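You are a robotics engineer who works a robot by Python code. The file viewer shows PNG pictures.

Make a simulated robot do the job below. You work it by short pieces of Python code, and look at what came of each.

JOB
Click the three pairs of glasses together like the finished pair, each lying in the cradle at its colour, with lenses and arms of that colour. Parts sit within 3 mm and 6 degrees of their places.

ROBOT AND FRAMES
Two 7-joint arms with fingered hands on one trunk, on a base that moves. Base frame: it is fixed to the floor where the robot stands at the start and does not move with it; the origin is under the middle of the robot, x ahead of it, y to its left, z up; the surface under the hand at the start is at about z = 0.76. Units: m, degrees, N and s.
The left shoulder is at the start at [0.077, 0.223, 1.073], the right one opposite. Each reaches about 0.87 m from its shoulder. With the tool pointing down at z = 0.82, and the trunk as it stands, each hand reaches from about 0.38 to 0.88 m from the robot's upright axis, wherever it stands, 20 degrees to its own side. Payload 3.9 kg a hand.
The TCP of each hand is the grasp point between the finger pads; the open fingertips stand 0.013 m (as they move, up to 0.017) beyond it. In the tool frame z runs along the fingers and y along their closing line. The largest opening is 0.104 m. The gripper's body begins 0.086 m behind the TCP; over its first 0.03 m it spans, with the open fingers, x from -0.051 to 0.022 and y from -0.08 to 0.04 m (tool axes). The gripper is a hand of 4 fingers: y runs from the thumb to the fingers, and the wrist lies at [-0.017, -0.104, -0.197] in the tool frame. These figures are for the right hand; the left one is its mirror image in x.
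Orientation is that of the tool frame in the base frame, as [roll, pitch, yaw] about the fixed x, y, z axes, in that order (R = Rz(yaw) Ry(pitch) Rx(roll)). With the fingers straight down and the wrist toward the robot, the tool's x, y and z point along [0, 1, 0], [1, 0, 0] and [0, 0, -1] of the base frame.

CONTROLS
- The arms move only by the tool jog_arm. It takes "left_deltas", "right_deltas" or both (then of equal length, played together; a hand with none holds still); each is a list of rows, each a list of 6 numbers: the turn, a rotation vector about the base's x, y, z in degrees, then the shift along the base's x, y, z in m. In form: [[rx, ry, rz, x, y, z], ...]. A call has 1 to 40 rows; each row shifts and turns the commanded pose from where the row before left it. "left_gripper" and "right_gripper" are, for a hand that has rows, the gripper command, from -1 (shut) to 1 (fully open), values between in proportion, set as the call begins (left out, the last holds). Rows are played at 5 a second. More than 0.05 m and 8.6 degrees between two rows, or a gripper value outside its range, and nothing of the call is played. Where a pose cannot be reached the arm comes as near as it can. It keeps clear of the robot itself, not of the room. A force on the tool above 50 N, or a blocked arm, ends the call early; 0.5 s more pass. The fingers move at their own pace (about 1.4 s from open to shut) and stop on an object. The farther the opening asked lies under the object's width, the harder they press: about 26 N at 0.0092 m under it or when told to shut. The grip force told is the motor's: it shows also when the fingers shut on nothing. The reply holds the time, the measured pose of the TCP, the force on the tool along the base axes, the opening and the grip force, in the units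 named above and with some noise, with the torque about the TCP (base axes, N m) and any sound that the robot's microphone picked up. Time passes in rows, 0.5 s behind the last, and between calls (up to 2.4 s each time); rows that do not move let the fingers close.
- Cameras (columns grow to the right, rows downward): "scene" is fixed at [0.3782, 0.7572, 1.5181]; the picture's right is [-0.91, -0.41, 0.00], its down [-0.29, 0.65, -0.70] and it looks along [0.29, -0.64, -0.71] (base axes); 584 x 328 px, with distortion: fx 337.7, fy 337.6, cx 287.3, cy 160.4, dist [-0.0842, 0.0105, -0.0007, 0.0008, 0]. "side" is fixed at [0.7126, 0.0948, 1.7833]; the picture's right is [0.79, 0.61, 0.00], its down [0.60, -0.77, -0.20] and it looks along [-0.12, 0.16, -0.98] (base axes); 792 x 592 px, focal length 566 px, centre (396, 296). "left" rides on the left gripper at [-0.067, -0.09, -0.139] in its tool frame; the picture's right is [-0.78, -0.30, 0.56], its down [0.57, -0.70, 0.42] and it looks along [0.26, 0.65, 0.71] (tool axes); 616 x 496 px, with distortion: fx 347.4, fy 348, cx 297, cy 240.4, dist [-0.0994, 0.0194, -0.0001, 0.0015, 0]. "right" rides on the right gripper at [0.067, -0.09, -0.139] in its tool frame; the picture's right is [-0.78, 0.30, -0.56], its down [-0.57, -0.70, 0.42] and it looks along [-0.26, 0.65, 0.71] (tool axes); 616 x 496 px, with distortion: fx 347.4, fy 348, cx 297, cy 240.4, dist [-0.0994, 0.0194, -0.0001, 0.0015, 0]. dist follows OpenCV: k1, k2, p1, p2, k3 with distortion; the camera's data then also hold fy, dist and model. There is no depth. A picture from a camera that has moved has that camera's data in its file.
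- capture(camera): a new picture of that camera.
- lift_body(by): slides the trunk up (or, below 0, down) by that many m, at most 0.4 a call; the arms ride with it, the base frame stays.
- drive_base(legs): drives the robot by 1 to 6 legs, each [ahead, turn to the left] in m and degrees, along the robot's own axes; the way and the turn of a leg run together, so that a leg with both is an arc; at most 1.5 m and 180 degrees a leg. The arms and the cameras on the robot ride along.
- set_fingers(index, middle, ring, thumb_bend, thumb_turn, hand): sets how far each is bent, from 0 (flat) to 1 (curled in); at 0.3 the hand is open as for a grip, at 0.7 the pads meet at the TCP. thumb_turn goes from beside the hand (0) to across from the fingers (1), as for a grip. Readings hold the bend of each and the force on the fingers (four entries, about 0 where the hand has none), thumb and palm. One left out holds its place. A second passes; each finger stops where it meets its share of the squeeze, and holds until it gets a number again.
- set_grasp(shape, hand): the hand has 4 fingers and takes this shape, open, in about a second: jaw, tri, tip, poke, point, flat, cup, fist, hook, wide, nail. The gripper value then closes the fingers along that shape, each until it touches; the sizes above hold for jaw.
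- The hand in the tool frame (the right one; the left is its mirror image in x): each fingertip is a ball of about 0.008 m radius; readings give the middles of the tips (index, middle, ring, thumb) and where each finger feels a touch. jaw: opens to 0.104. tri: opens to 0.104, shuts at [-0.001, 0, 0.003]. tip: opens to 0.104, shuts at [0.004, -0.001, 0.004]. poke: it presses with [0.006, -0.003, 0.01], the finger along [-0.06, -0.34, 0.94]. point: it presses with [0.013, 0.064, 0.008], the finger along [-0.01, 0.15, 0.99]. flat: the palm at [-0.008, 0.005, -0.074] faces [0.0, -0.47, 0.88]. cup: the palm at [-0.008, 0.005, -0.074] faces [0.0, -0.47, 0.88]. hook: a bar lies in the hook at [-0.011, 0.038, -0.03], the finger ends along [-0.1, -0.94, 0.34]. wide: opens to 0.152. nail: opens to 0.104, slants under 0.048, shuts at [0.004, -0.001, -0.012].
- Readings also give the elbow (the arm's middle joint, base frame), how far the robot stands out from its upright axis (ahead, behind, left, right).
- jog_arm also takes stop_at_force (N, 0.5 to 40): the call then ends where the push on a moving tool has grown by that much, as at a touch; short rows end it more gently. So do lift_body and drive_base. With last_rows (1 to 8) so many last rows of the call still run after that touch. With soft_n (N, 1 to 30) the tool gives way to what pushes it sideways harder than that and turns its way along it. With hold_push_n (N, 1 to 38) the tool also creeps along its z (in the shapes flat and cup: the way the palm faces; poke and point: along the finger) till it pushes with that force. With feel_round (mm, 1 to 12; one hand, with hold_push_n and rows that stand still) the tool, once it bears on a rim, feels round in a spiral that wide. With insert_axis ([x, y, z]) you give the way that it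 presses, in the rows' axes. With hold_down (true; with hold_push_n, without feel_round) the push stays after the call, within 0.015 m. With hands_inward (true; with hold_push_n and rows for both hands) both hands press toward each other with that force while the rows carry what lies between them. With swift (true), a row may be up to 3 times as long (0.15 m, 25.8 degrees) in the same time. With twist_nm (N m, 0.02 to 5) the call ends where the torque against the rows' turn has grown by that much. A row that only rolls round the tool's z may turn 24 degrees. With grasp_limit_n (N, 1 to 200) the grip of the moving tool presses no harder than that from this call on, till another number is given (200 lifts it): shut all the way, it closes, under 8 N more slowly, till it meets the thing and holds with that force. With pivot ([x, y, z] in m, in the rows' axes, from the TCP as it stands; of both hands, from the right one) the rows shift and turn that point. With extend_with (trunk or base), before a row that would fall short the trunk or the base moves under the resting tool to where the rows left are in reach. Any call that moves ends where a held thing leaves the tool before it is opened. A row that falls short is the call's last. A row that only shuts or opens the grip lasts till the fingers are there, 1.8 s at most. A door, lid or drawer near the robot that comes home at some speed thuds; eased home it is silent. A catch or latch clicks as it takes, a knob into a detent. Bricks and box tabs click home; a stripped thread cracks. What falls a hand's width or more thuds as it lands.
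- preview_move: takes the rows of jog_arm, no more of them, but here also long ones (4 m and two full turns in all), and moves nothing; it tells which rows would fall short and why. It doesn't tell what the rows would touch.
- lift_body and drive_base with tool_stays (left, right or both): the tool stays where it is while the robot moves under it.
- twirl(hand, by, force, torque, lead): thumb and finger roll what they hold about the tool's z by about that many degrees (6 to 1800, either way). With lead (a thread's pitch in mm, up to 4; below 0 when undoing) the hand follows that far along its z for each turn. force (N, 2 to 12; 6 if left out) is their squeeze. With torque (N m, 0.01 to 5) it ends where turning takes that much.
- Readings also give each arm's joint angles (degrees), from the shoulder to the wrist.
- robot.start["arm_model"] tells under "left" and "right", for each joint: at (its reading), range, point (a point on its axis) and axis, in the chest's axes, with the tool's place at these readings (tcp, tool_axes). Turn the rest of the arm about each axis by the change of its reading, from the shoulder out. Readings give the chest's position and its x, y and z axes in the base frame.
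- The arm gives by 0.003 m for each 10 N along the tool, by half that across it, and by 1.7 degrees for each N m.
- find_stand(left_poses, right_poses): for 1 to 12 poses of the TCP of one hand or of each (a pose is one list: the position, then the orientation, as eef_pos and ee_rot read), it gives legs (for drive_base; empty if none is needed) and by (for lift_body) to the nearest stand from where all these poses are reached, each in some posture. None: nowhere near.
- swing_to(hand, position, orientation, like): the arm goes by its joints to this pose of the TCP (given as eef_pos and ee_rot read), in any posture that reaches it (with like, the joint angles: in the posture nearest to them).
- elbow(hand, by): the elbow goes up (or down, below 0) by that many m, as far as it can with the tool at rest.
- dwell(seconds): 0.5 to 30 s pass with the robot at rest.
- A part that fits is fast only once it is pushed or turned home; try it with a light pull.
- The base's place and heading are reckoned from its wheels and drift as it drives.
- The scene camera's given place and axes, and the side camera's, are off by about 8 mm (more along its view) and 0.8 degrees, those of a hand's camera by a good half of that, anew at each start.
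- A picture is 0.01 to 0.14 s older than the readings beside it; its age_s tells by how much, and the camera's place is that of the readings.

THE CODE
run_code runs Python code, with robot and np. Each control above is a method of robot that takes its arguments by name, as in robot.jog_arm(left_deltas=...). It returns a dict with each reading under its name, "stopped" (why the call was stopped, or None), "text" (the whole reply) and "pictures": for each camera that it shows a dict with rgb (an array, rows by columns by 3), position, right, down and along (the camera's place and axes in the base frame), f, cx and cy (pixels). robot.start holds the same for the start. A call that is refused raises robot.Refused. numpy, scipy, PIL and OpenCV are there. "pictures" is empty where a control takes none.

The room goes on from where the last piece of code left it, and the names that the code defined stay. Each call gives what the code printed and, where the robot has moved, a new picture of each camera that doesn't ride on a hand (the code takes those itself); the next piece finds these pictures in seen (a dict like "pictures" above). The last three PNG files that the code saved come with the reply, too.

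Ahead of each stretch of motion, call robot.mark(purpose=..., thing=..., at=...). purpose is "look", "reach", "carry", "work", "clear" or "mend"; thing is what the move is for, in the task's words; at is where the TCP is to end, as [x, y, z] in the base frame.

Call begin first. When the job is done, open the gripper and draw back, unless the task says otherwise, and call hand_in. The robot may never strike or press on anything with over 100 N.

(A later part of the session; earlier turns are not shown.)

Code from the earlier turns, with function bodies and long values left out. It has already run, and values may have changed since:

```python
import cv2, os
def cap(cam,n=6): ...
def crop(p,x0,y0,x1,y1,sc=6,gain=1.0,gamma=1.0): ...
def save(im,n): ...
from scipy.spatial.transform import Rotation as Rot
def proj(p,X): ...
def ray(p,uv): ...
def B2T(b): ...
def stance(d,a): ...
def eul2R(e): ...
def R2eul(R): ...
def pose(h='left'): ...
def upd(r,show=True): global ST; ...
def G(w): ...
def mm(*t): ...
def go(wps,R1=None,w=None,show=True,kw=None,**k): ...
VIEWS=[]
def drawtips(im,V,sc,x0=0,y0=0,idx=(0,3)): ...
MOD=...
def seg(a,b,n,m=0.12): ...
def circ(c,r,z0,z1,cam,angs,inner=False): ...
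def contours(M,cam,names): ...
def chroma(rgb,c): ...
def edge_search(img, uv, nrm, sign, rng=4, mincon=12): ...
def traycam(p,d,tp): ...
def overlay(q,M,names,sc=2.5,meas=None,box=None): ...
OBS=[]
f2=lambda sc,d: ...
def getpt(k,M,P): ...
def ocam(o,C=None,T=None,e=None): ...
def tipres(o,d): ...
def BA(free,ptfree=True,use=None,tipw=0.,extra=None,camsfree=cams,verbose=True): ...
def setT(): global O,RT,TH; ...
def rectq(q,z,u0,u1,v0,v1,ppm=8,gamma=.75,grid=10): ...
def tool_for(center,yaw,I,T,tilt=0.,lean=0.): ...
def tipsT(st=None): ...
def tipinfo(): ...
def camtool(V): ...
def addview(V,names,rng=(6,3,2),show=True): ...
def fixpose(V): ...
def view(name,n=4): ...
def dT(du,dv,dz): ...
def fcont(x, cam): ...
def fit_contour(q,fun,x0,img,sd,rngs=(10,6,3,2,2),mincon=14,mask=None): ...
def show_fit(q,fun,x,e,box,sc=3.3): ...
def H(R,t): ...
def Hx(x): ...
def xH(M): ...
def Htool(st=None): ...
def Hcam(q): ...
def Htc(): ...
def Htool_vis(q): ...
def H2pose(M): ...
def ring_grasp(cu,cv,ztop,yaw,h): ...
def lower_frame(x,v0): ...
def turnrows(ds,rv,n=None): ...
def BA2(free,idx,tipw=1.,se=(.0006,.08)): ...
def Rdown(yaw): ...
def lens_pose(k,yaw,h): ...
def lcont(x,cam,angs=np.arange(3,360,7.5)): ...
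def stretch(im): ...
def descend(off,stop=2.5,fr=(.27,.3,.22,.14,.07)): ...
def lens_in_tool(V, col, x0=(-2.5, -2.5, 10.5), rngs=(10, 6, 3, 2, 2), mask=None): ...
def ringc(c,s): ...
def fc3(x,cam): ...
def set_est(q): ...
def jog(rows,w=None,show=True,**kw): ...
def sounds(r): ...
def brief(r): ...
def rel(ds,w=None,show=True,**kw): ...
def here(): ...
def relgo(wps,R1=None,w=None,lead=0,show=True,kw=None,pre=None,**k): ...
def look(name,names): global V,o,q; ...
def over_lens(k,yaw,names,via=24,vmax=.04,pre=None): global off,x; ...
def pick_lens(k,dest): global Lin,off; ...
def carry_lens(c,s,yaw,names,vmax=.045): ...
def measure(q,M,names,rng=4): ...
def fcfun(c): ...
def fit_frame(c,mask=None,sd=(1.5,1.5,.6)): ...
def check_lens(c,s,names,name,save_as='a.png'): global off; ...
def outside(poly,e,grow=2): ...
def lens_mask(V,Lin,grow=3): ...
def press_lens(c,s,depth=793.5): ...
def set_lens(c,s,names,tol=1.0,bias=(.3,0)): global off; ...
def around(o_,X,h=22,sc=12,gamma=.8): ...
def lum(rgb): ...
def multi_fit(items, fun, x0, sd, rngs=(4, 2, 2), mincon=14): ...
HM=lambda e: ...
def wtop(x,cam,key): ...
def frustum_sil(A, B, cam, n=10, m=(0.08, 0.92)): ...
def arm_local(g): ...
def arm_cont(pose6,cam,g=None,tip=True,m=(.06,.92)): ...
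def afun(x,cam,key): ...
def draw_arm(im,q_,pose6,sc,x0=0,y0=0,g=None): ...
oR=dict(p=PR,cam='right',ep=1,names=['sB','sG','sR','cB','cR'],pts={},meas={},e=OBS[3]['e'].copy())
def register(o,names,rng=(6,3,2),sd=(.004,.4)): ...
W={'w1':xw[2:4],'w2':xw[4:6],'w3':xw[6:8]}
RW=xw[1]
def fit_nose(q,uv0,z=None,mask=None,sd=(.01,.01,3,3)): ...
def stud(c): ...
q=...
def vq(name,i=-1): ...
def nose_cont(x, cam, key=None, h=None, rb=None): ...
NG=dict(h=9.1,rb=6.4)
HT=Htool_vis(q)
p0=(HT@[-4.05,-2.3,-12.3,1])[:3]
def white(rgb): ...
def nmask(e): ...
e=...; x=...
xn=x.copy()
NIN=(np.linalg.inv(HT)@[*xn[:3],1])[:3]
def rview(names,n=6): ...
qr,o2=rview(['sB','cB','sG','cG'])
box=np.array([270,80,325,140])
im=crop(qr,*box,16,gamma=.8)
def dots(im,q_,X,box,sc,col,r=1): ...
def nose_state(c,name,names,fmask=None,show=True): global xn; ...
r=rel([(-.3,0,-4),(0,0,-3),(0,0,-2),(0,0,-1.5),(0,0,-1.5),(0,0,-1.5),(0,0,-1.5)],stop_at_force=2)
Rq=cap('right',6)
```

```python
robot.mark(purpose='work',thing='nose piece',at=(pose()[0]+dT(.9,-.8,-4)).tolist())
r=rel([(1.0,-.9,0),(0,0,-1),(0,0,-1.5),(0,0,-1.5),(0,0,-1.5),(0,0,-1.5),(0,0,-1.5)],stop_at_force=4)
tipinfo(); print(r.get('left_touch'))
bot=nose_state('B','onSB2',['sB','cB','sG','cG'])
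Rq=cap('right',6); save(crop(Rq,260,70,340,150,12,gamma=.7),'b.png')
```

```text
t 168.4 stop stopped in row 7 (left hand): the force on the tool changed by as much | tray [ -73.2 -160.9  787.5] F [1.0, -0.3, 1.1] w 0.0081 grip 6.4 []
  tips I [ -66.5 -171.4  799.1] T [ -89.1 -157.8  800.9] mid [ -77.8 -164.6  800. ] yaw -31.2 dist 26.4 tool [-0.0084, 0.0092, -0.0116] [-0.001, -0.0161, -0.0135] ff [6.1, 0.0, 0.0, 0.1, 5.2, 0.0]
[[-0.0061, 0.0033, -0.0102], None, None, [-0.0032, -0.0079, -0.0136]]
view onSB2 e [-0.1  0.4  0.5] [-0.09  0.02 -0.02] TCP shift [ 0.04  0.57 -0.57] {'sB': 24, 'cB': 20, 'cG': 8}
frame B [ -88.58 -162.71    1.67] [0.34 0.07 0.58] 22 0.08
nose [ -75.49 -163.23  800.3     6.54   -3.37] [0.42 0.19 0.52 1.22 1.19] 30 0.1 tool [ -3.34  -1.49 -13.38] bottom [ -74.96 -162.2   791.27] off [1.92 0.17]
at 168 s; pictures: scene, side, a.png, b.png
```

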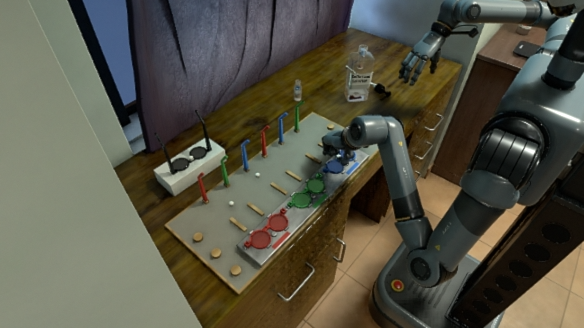

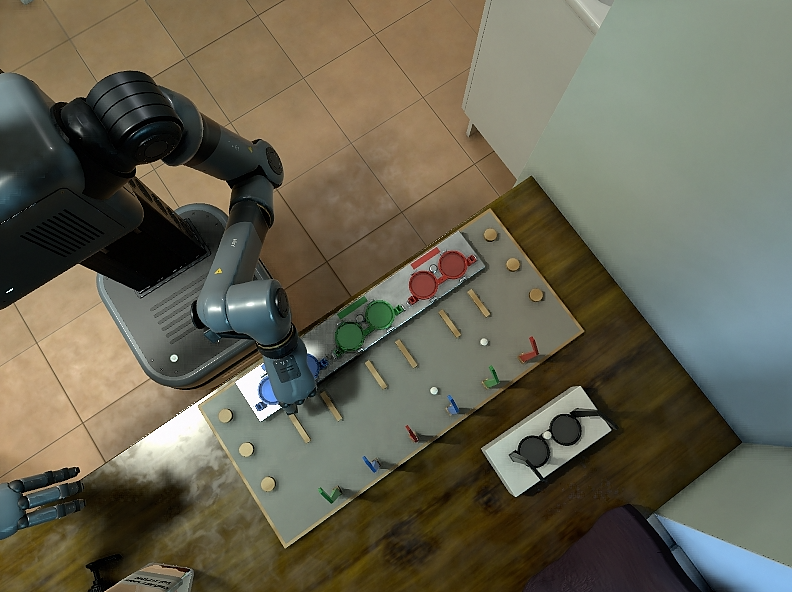

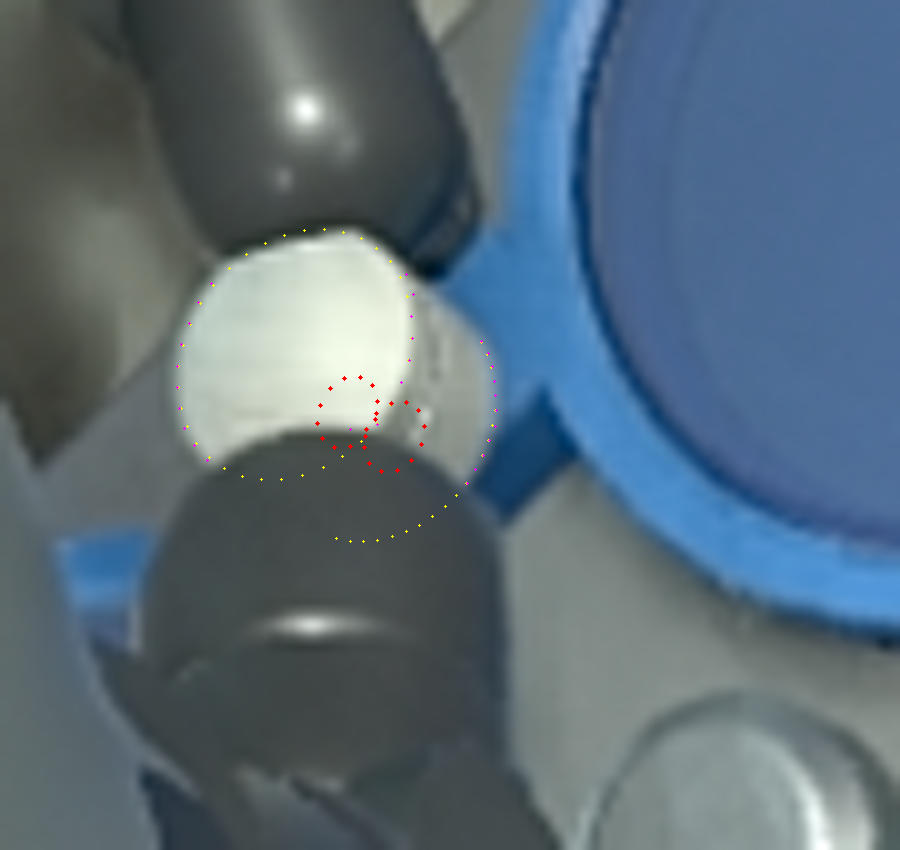

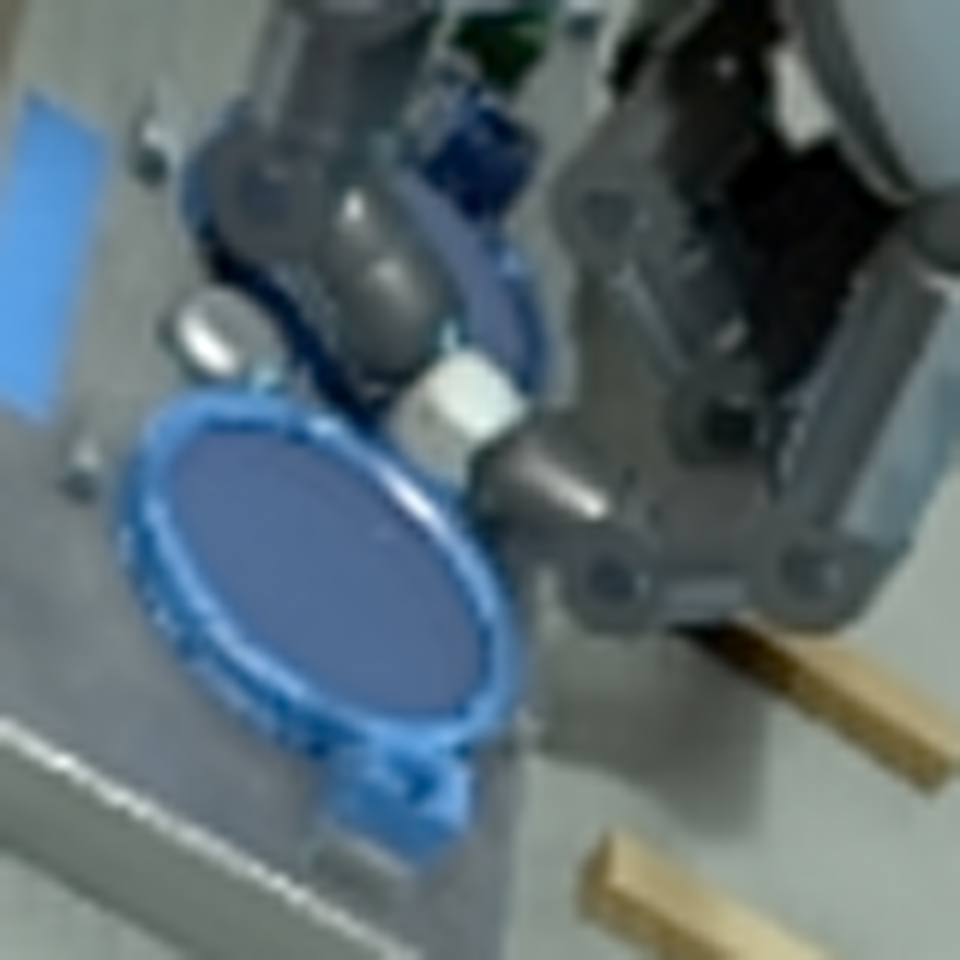

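```python
robot.mark(purpose='work',thing='nose piece',at=(pose()[0]+dT(-1,0,13)).tolist())
r=rel([(0,0,0),(0,0,0.5),(-.5,0,5),(-.5,0,7.5)],w=.02)
tipinfo()
look('relSB',['sB','cB','sG','cG'])
fit_frame('B',mask=lambda e:(e[:,0]>325)&(e[:,1]<335))
x,s_,e,m=fit_contour(q,nose_cont,[-76.5,-162.5,801.5,0,0],white(q['rgb']),(3,3,2,6,6),rngs=(5,3,2,2),mincon=10,mask=lambda e:np.hypot(e[:,0]-286,e[:,1]-326)>20.5)
print(np.round(x,2),np.round(s_,2),len(e),m,stud('B'))
box=np.array([255,250,345,340]); save(show_fit(q,nose_cont,x,e,box,10),'a.png')
Rq=cap('right',6); save(crop(Rq,260,70,340,150,12,gamma=.7),'b.png')
```

```text
t 170.5 stop  | tray [ -73.6 -159.6  798.7] F [0.3, -0.8, -0.6] w 0.021 grip 0.0 []
  tips I [ -59.5 -173.6  810.7] T [ -91.8 -155.5  812.6] mid [ -75.7 -164.5  811.6] yaw -29.2 dist 37.1 tool [-0.0098, 0.0173, -0.0119] [-0.0007, -0.0186, -0.014] ff [0.1, 0.1, 0.0, 0.1, 0.0, 0.0]
view relSB e [ 0.2 -0.6 -0.4] [-0.12 -0.08 -0.04] TCP shift [-0.2  -0.22  0.44] {'sB': 24, 'cB': 22, 'cG': 8}
frame B [ -88.56 -162.68    1.67] [0.34 0.08 0.58] 21 0.09
[ -75.46 -162.9   801.3     1.03   -0.38] [0.47 0.16 0.63 0.82 0.7 ] 51 0.10618177875936258 [ -76.8624 -162.3357]
at 171 s; pictures: scene, side, a.png, b.png
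```

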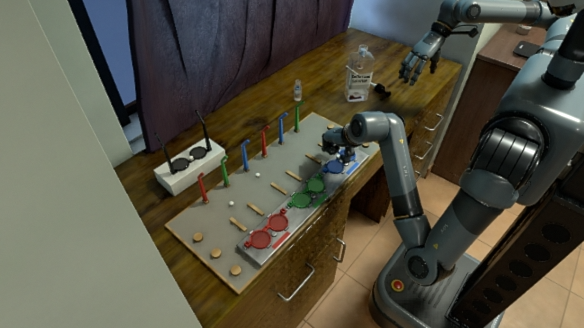

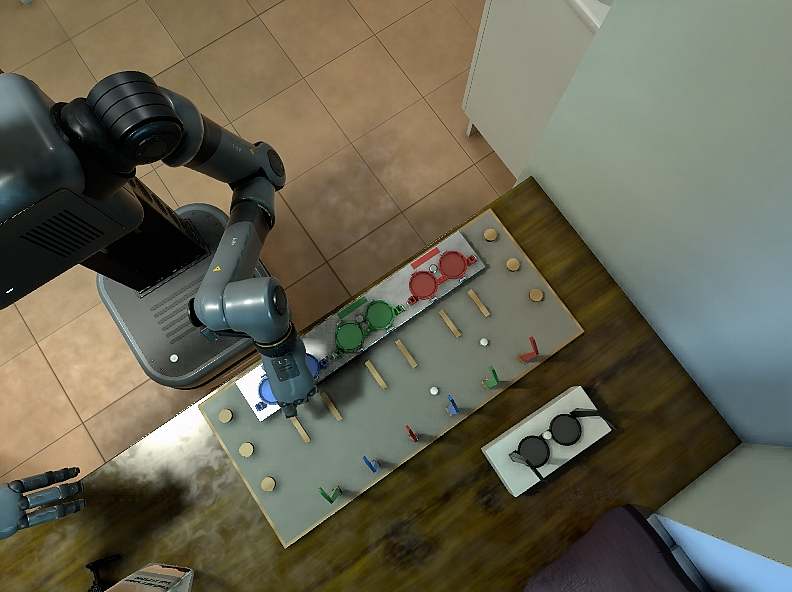

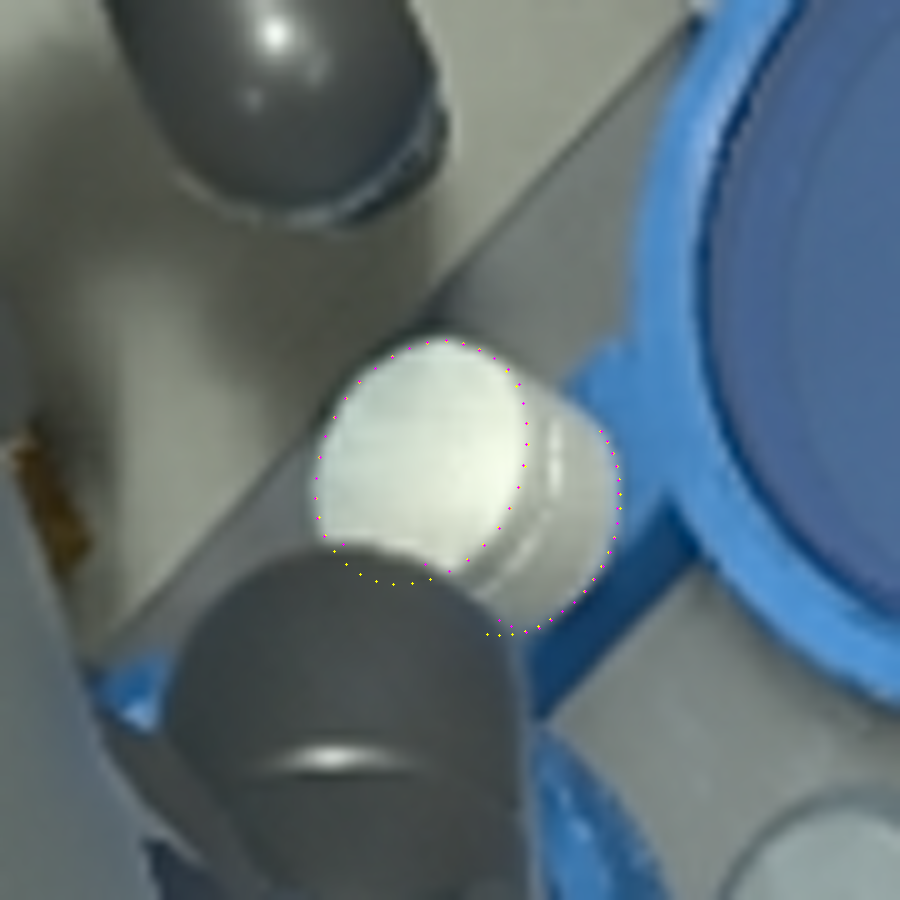

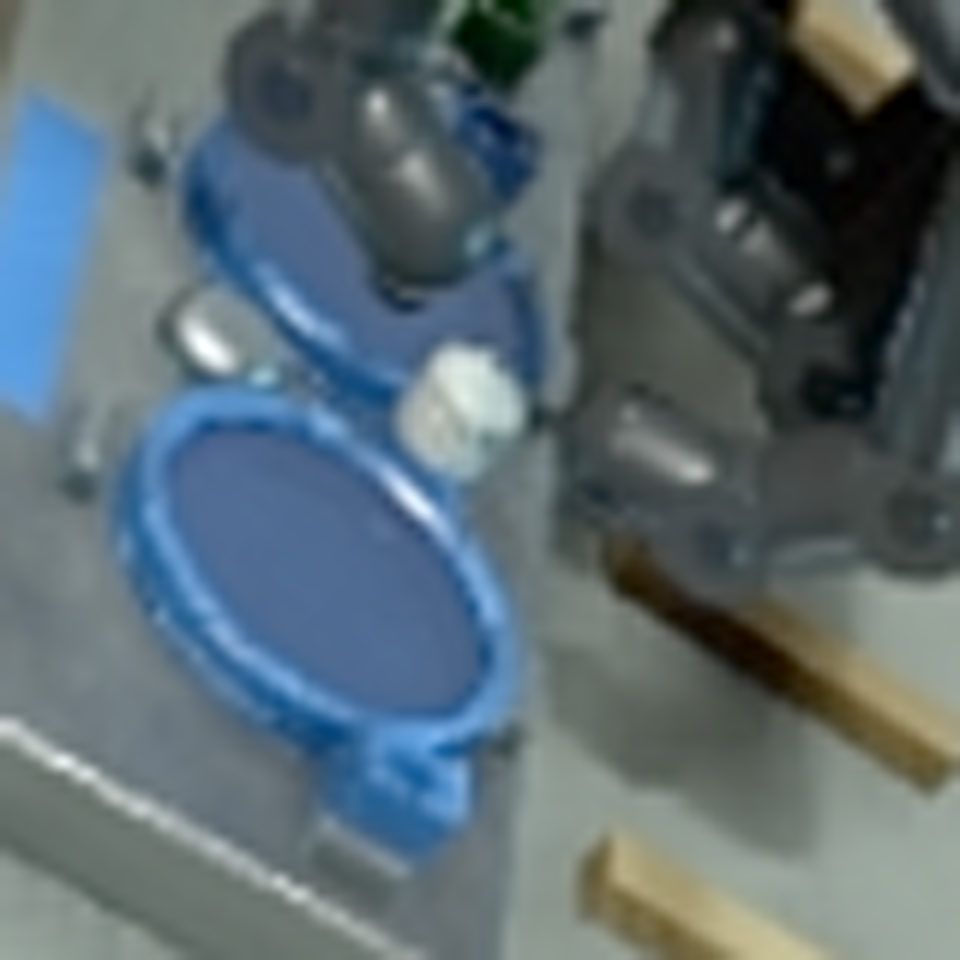

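```python
robot.mark(purpose='work',thing='nose piece',at=(pose()[0]+dT(0,0,-2)).tolist())
r=rel([(0,0,3),(0,0,0),(0,0,0),(-.5,0,-3),(0,0,-2.5),(0,0,-2.5),(0,0,-2.5),(0,0,-2.5),(0,0,-2.5),(0,0,-2.5),(0,0,-2.5)],w=0,grasp_limit_n=10,stop_at_force=17)
tipinfo(); print(r.get('left_touch')); print(r['text'][-420:])
look('pressSB',['sB','cB','sG','cG'])
save(crop(q,255,250,345,340,10,gamma=.75),'a.png')
Rq=cap('right',6); save(crop(Rq,260,70,340,150,12,gamma=.7),'b.png')
```

```text
t 173.2 stop stopped in row 11 (left hand): the force on the tool changed by as muc | tray [ -74.8 -162.9  796.8] F [1.5, -0.7, 4.6] w 0.0 grip 9.7 ['heard: snap']
  tips I [ -75.2 -170.2  810.2] T [ -82.1 -161.5  811.1] mid [ -78.7 -165.9  810.7] yaw -51.8 dist 11.2 tool [-0.0072, 0.0016, -0.0134] [-0.0005, -0.0073, -0.0144] ff [0.0, 0.0, 0.0, 0.0, 0.1, 0.1]
None
(down, up): [-0.527, 0.413]
robot x, y, heading: [0.0603, -0.0065, -17.7]
stands out: [0.505, 0.243, 0.396, 0.581]
chest position: [0.0573, -0.009, 1.0734]
chest axes: [[0.9537, -0.3009, 0.0005], [0.3009, 0.9537, 0.0004], [-0.0006, -0.0003, 1.0]]
heard: snap
stopped in row 11 (left hand): the force on the tool changed by as much as was asked; the commanded pose now lies on the row's line, as far along as the tool got
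view pressSB e [-0.8  0.7 -0. ] [-0.02 -0.01 -0.01] TCP shift [0.02 1.13 0.18] {'sB': 24, 'cB': 23, 'cG': 8}
at 173 s; pictures: scene, side, a.png, b.png
```

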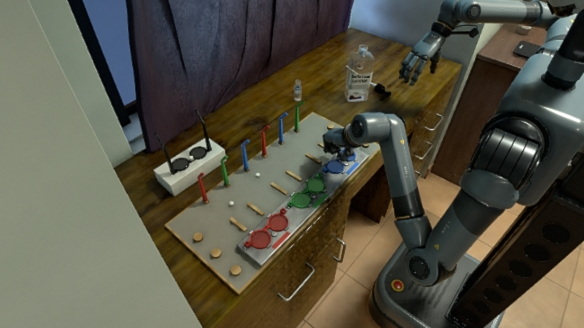

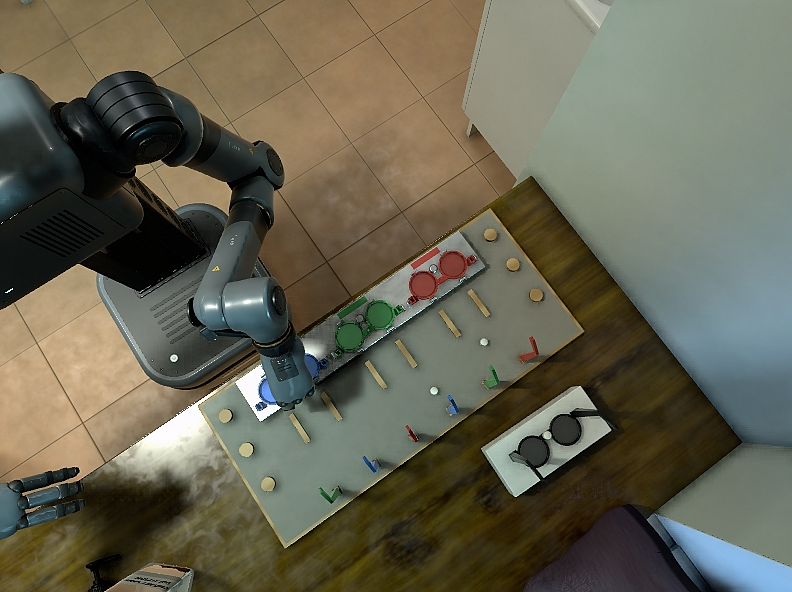

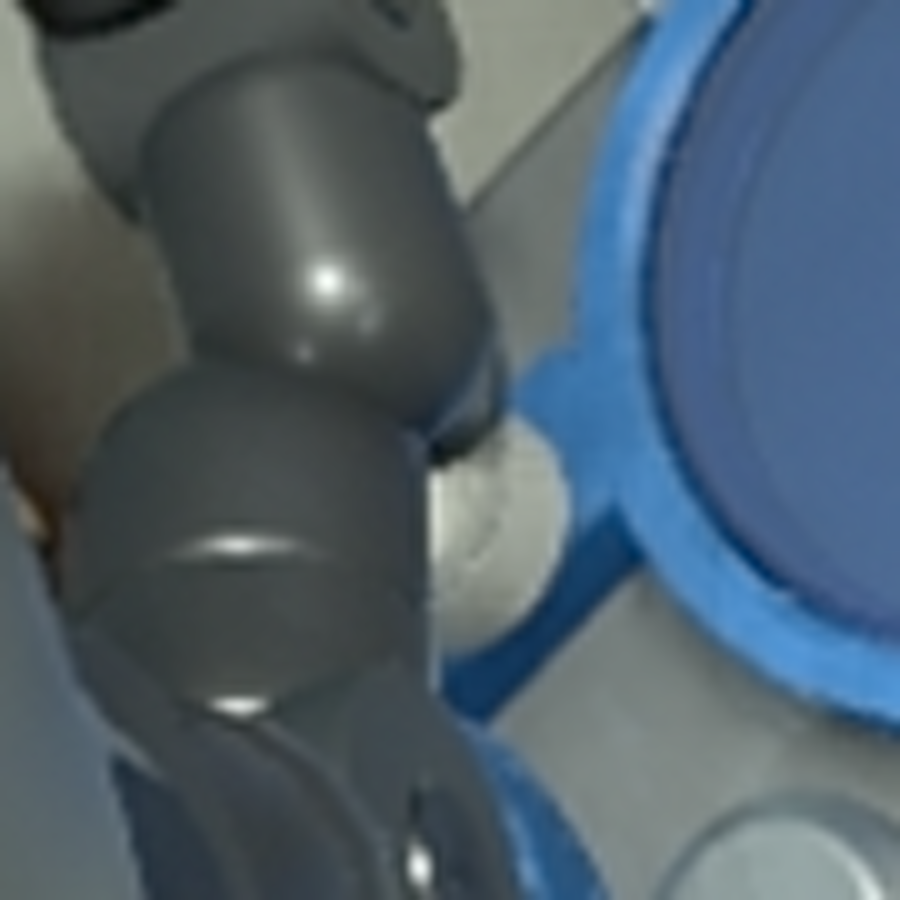

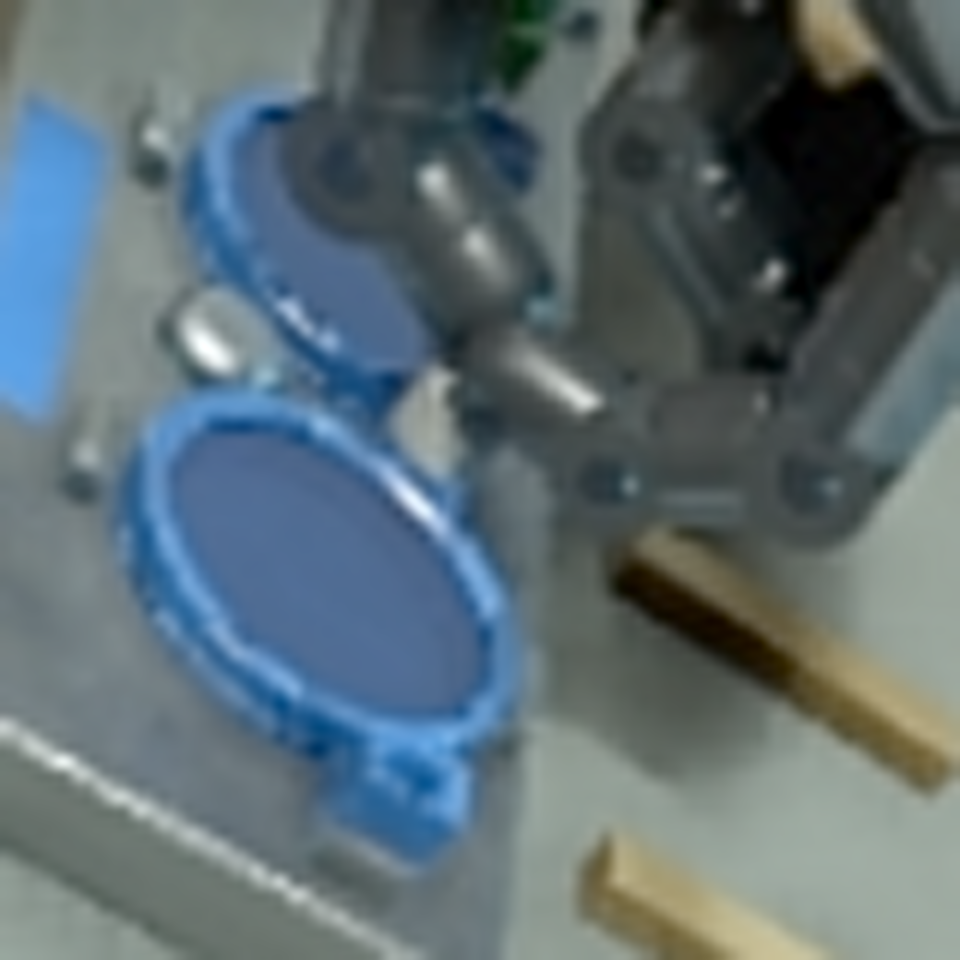

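```python
qr,o2=rview(['sB','cB','sG','cG'])
HT=Htool_vis(q)
def on_toolx(q_,uv,HT,xv):
    Hi=np.linalg.inv(HT); c=(Hi@[*q_['position'],1])[:3]; d=ray(q_,uv)@HT[:3,:3]; t=(xv-c[0])/d[:,0]; return c+d*t[:,None]
im=crop(qr,230,0,400,170,6,gamma=.7)
for y_ in range(-80,61,10):
    for z_ in range(-200,11,10):
        dots(im,qr,(HT@[-12,y_,z_,1])[:3],np.array([230,0,400,170]),6,(255,0,0) if (y_%50==0 or z_%50==0) else (255,255,0),2)
save(im,'a.png')
Sd=cap('side',6); qs=dict(ocam(OBS[0])); qs['rgb']=Sd['rgb']
save(rectq(qs,880,-260,20,-290,-60,4),'b.png')
print(HT[:3,3])
```

```text
[ -74.7638 -161.7763  796.9824]
at 173 s; pictures: a.png, b.png
```

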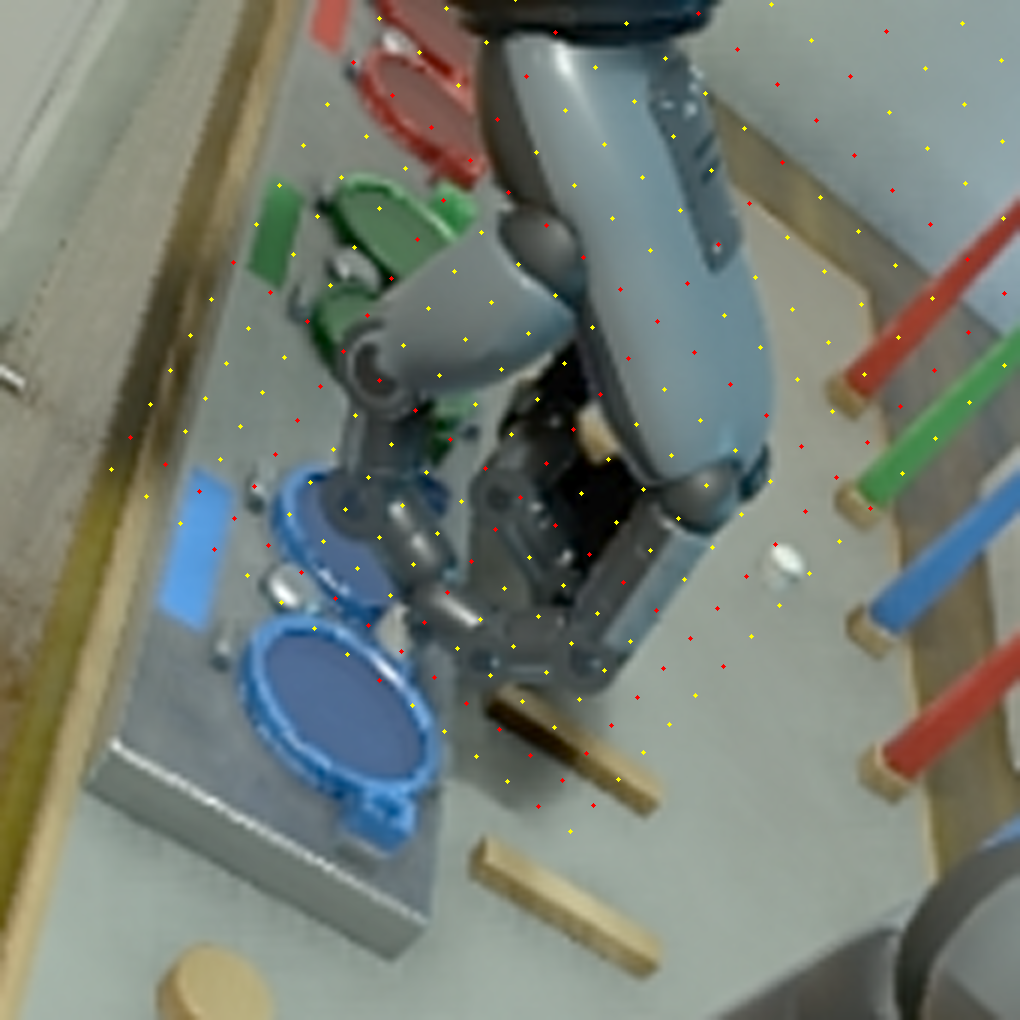

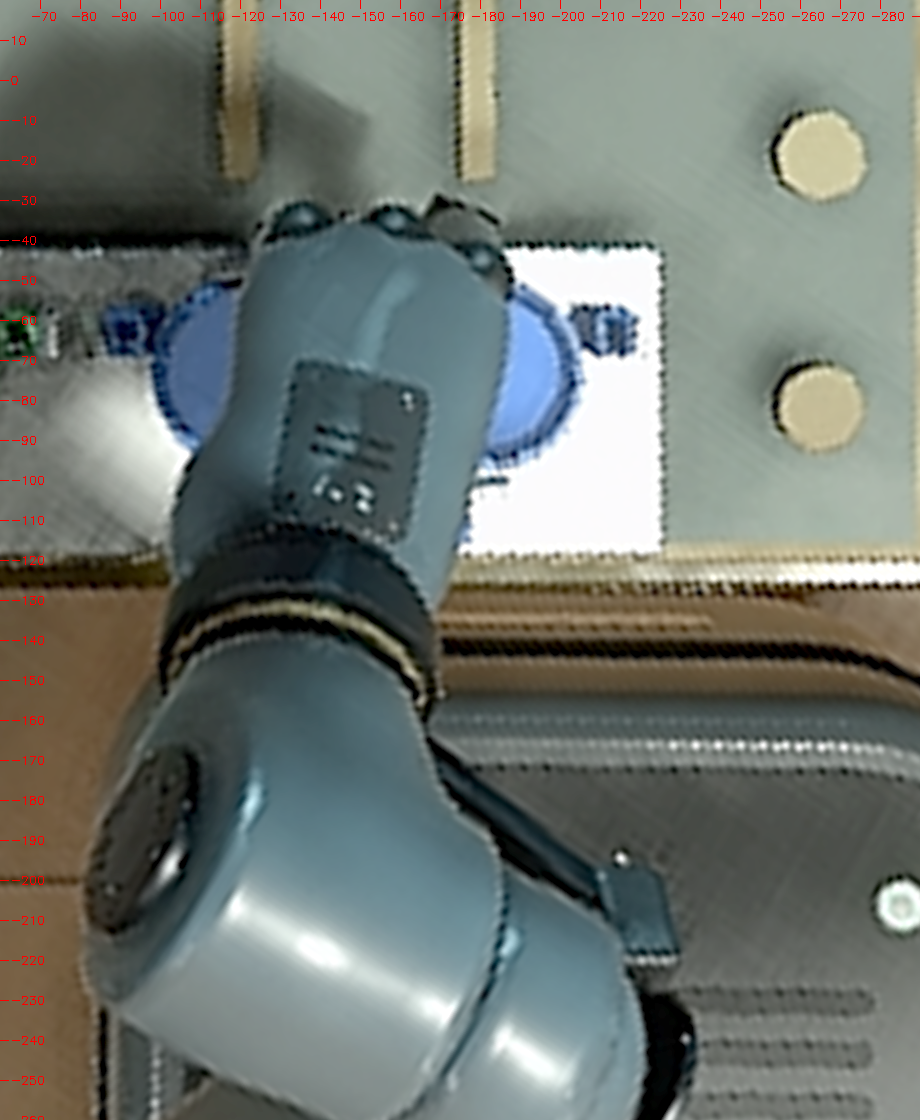

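```python
def nose_tcp(pt,R,z,inn=(-3.6,-1.2)):
    """TCP (base) that puts the pinch centre over pt with the ball line at TCP height z (for a vertical tool)"""
    return mm(pt[0],pt[1],z+12.5)-R@np.array([inn[0],inn[1],-12.5])/1000
R1=Rdown(0); tg=nose_tcp(W['w1'],R1,782)
print(B2T(tg)*1000)
robot.mark(purpose='reach',thing='nose piece',at=tg.tolist())
r=relgo([mm(-70,-150,820),mm(0,20,818),mm(42,158,802),tg],R1,w=.025,pre=[(0,0,6)],vmax=.04,blend=.03)
tipinfo()
V=view('overW1'); o=dict(p=V,cam='left',ep=1,e=np.zeros(6)); q=ocam(o)
x,s_,e,m=fit_nose(q,W['w1'],sd=(2,.01,3,3)); print(x,s_,len(e),m, 'tool',(np.linalg.inv(Htool())@[x[2],x[3],x[0],1])[:3])
save(show_fit(q,lambda x,c:wtop(x,c,0),x,e,np.array([220,190,400,370]),5.5),'a.png')
Rq=cap('right',6); save(crop(Rq,260,70,340,150,12,gamma=.7),'b.png')
```

```text
[ 57.1065 163.2255 782.0087]
t 176.5 stop  | tray [ 59.1 162.8 780. ] F [-0.1, -0.7, 0.6] w 0.0246 grip 0.2 []
  miss [ 2.  -0.4 -2. ] rows 14 joints [15.1, 37.1, 14.9, 91.0, 38.3, -77.0, -6.7]
  tips I [ 78.5 153.2 791.6] T [ 38.5 162.9 792.5] mid [ 58.5 158.  792.1] yaw -13.7 dist 41.2 tool [-0.0096, 0.0195, -0.0115] [0.0, -0.0205, -0.0126] ff [0.0, 0.0, 0.0, 0.0, 0.1, 0.0]
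[778.5549   6.3912  55.4737 158.7432] [1.0318 0.0099 0.6786 0.4369] 22 0.12577952342119592 tool [-4.0918 -3.6083  1.4397]
at 177 s; pictures: scene, side, a.png, b.png
```

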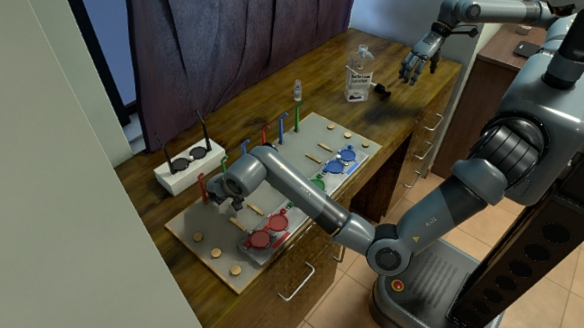

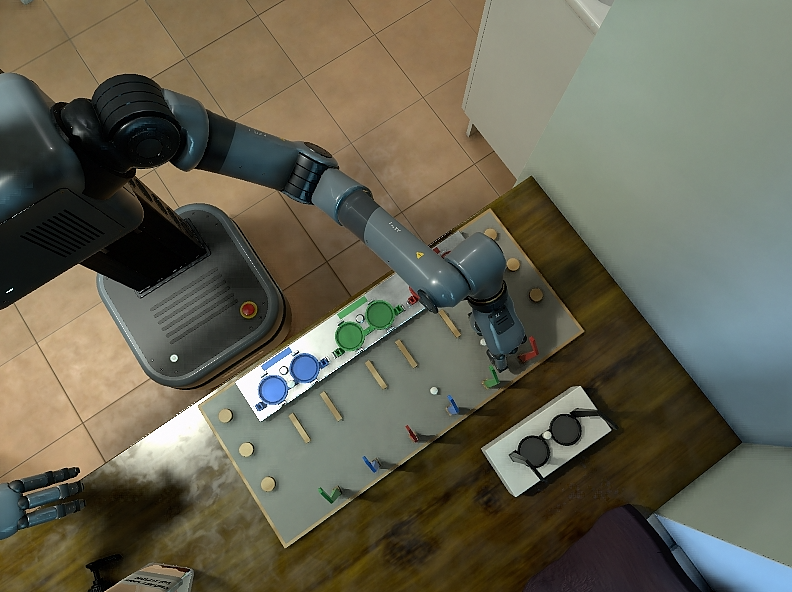

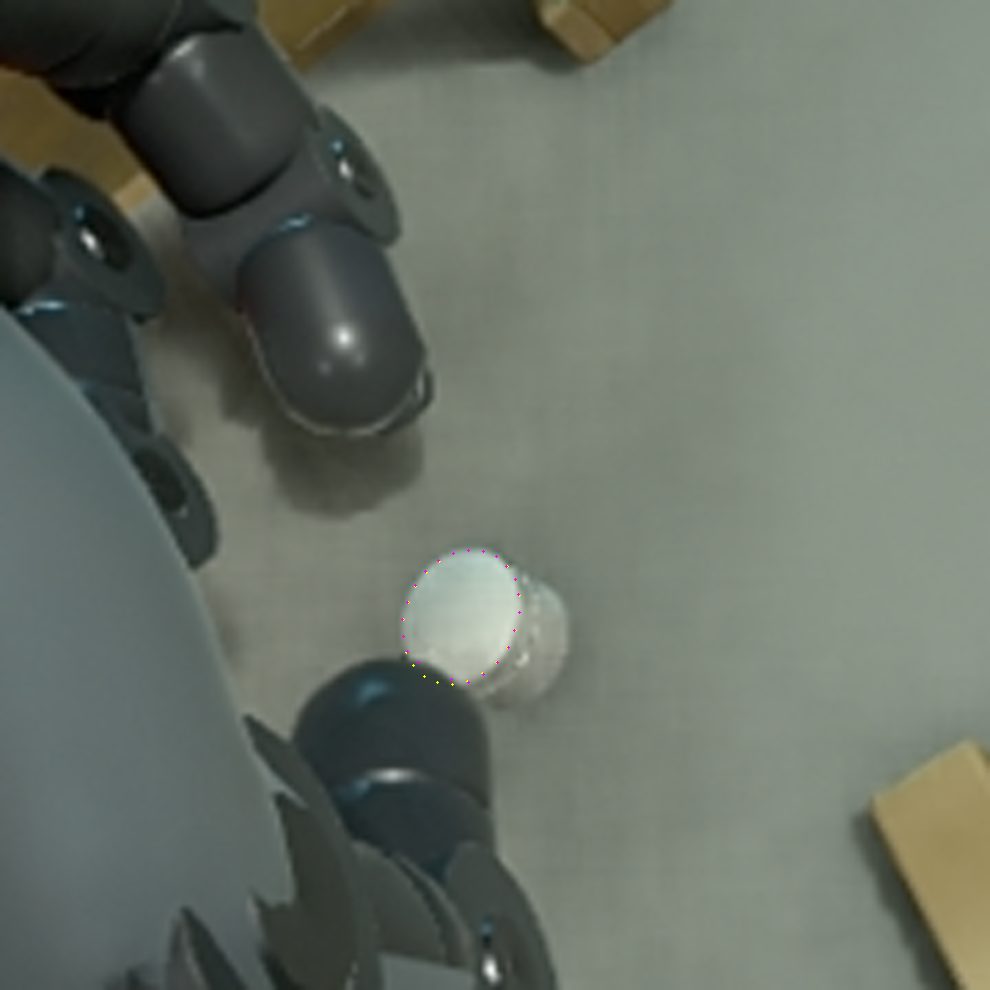

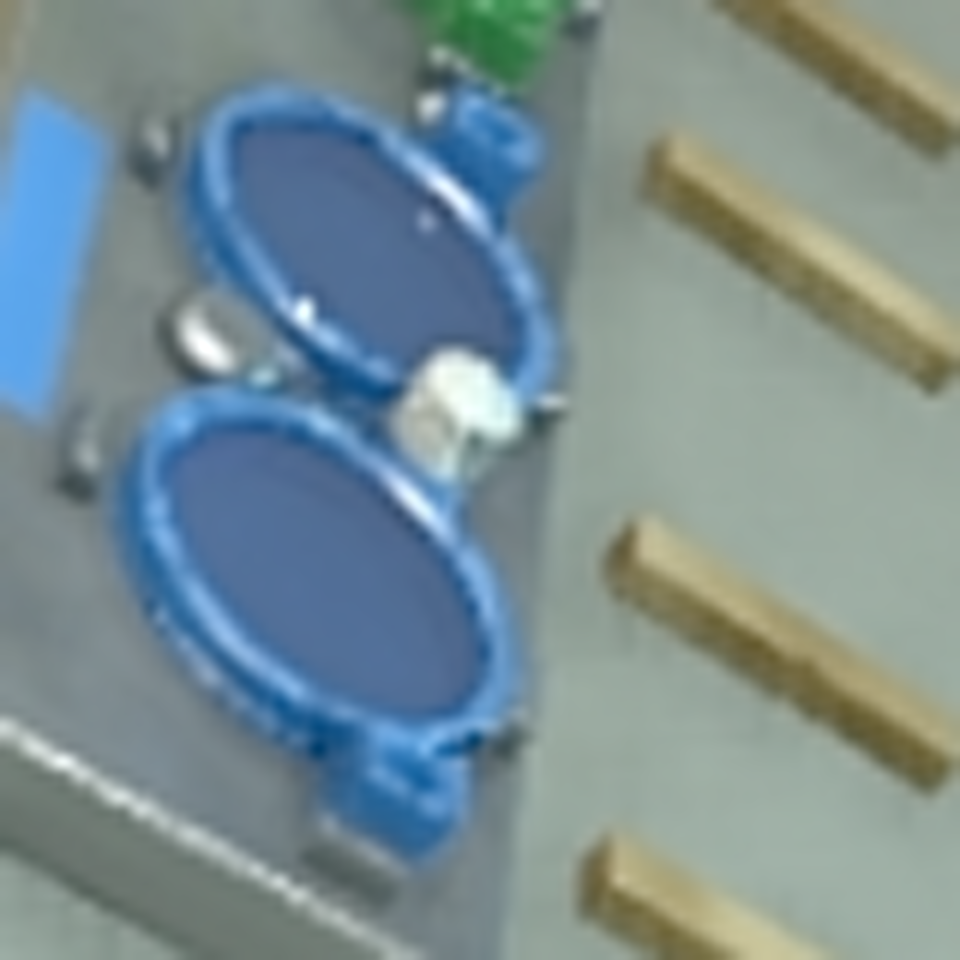

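```python
def nose_in_tool(name,guess,z):
    global V,o,q
    V=view(name); o=dict(p=V,cam='left',ep=1,e=np.zeros(6)); q=ocam(o)
    x,s_,e,m=fit_nose(q,guess,z=z,sd=(1.5,.01,3,3)); t=(np.linalg.inv(Htool())@[x[2],x[3],x[0],1])[:3]
    print(name,np.round(x,2),np.round(s_,2),len(e),round(m,2),'tool',np.round(t,2))
    save(show_fit(q,lambda x,c:wtop(x,c,0),x,e,np.array([230,210,370,350]),6),'a.png'); return x,t
robot.mark(purpose='reach',thing='nose piece',at=(pose()[0]+dT(-2.4,-.8,-14)).tolist())
r=rel([(-2.0,-.6,-4),(-.6,-.2,-5),(0,0,-3),(0,0,-2),(0,0,-2),(0,0,-2),(0,0,-2)],stop_at_force=2.5)
tipinfo(); print(r.get('left_touch'))
x,t=nose_in_tool('atW1',(55.5,158.7),B2T(pose()[0])[2]*1000+12.5)
```

```text
t 178.5 stop stopped in row 7 (left hand): the force on the tool changed by as much | tray [ 55.8 162.6 764.2] F [0.0, 0.2, 1.0] w 0.0247 grip 0.1 []
  tips I [ 75.3 152.9 775.8] T [ 34.  162.6 776.8] mid [ 54.6 157.7 776.3] yaw -13.2 dist 42.4 tool [-0.0096, 0.0195, -0.0115] [-0.0001, -0.0218, -0.0127] ff [0.1, 0.1, 0.0, 0.1, 0.9, 0.0]
[None, None, None, [-0.0061, -0.0159, -0.0046]]
atW1 [778.63   6.39  56.62 159.34] [0.79 0.01 0.61 0.4 ] 24 0.11 tool [ -3.24   0.86 -14.43]
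at 178 s; pictures: scene, side, a.png
```

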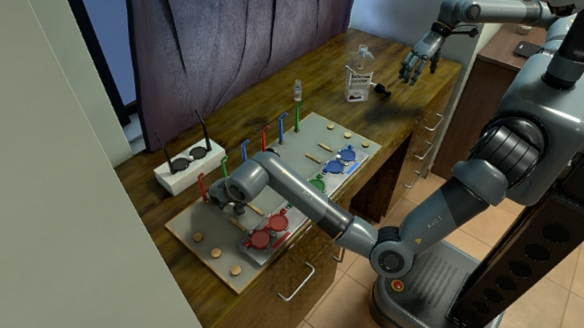

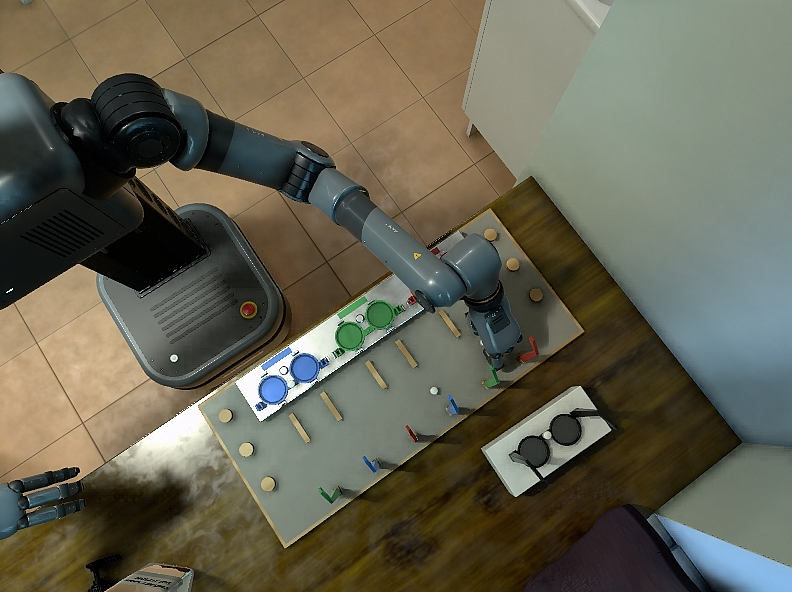

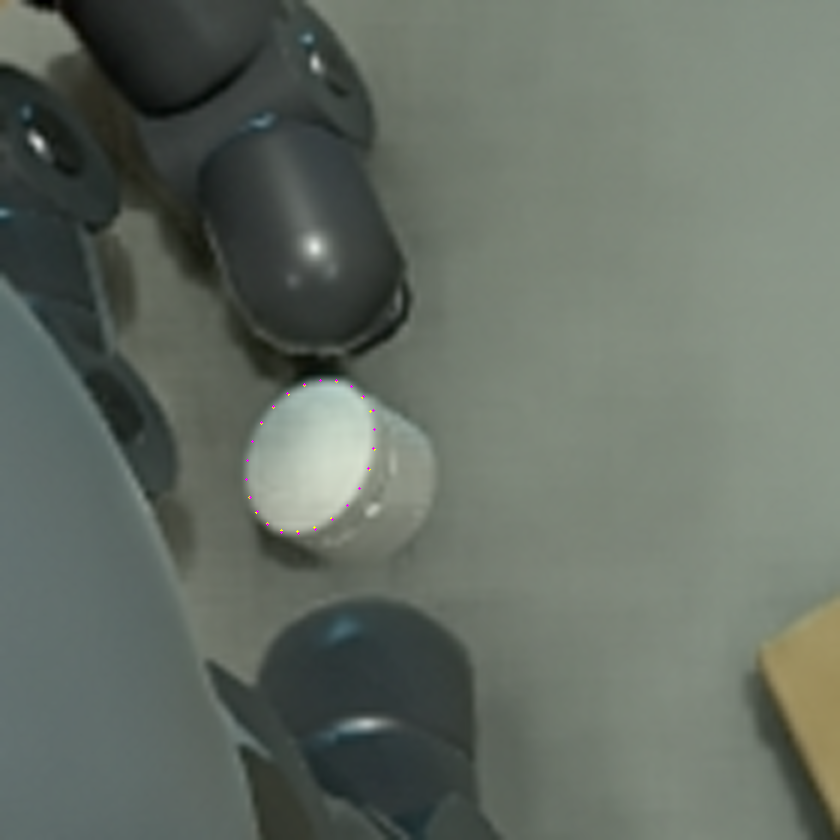

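```python
def grip_nose(d):
    r=rel([(d[0],d[1],0),(0,0,0),(0,0,0),(0,0,0),(0,0,0)],w=0,grasp_limit_n=6,hold_push_n=2); tipinfo(); print(r.get('left_touch'))
    ff=r['left_finger forces']; return ff[0]>3 and ff[4]>3 and r['left_gripper_width']>.005
def stud(c,d=12.3):
    a=np.radians(MOD['c'+c+'a']); return np.array([MOD['c'+c+'u'],MOD['c'+c+'v']])+d*np.array([np.cos(a),np.sin(a)])
robot.mark(purpose='reach',thing='nose piece',at=(pose()[0]+dT(1.4,.4,0)).tolist())
ok=grip_nose((1.4,.4))
if ok:
    V=view('gripW1')
    tg=nose_tcp(stud('R'),Rdown(0),801,(-3.1,-1.5))
    robot.mark(purpose='carry',thing='nose piece',at=tg.tolist())
    r=rel([(0,0,7),(-1,0,8)]); ff=r['left_finger forces']
    if ff[0]>3 and ff[4]>3 and r['left_gripper_width']>.005:
        r=relgo([mm(15,163,808),mm(-55,164,811),tg],vmax=.022); tipinfo(); print(r.get('left_touch'))
        bot=nose_state('R','overSR',['sR','cR','sG','cG'],fmask=lambda e:(e[:,0]>318)&(e[:,1]<325))
        save(crop(q,0,0,616,496,1.6,gamma=.7),'b.png')
```

```text
t 180.0 stop  | tray [ 55.1 163.4 764.2] F [-0.7, 0.2, 2.4] w 0.0095 grip 6.3 []
  tips I [ 64.6 155.9 776. ] T [ 40.8 162.4 778. ] mid [ 52.7 159.2 777. ] yaw -15.3 dist 24.7 tool [-0.0074, 0.0096, -0.0117] [-0.001, -0.0142, -0.0139] ff [5.3, 0.0, 0.1, 0.1, 5.4, 0.0]
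[[-0.0058, 0.0049, -0.0109], None, None, [-0.0026, -0.0085, -0.0123]]
t 180.8 stop  | tray [ 54.  161.1 777.9] F [-0.6, -0.3, 0.5] w 0.0092 grip 5.9 []
t 183.1 stop  | tray [-74.9 162.2 799.3] F [-0.1, 0.5, -0.4] w 0.0092 grip 5.8 []
  miss [-1.2 -1.9 -1.7] rows 9 joints [-6.7, 32.7, 28.5, 118.3, 43.4, -85.3, -7.0]
  tips I [-65.3 154.7 811.1] T [-88.9 163.  812.4] mid [-77.1 158.9 811.7] yaw -19.4 dist 25.0 tool [-0.0074, 0.0096, -0.0117] [0.0008, -0.014, -0.0132] ff [4.3, 0.0, 0.1, 0.1, 4.3, 0.0]
[[-0.0062, 0.0038, -0.0111], None, None, [-0.0022, -0.0081, -0.0129]]
view overSR e [-0.7  0.2  0.4] [ 0.01 -0.04 -0.05] TCP shift [0.39 0.81 0.16] {'sR': 24, 'cR': 4, 'cG': 10}
frame R [-90.19 161.99  -0.47] [0.34 0.08 0.58] 17 0.03
nose [-74.78 160.96 811.95   0.59   2.2 ] [0.36 0.27 0.51 1.02 1.26] 30 0.05 tool [ -2.01  -0.23 -12.5 ] bottom [-75.13 161.06 802.86] off [ 2.76 -0.83]
at 183 s; pictures: scene, side, a.png, b.png
```

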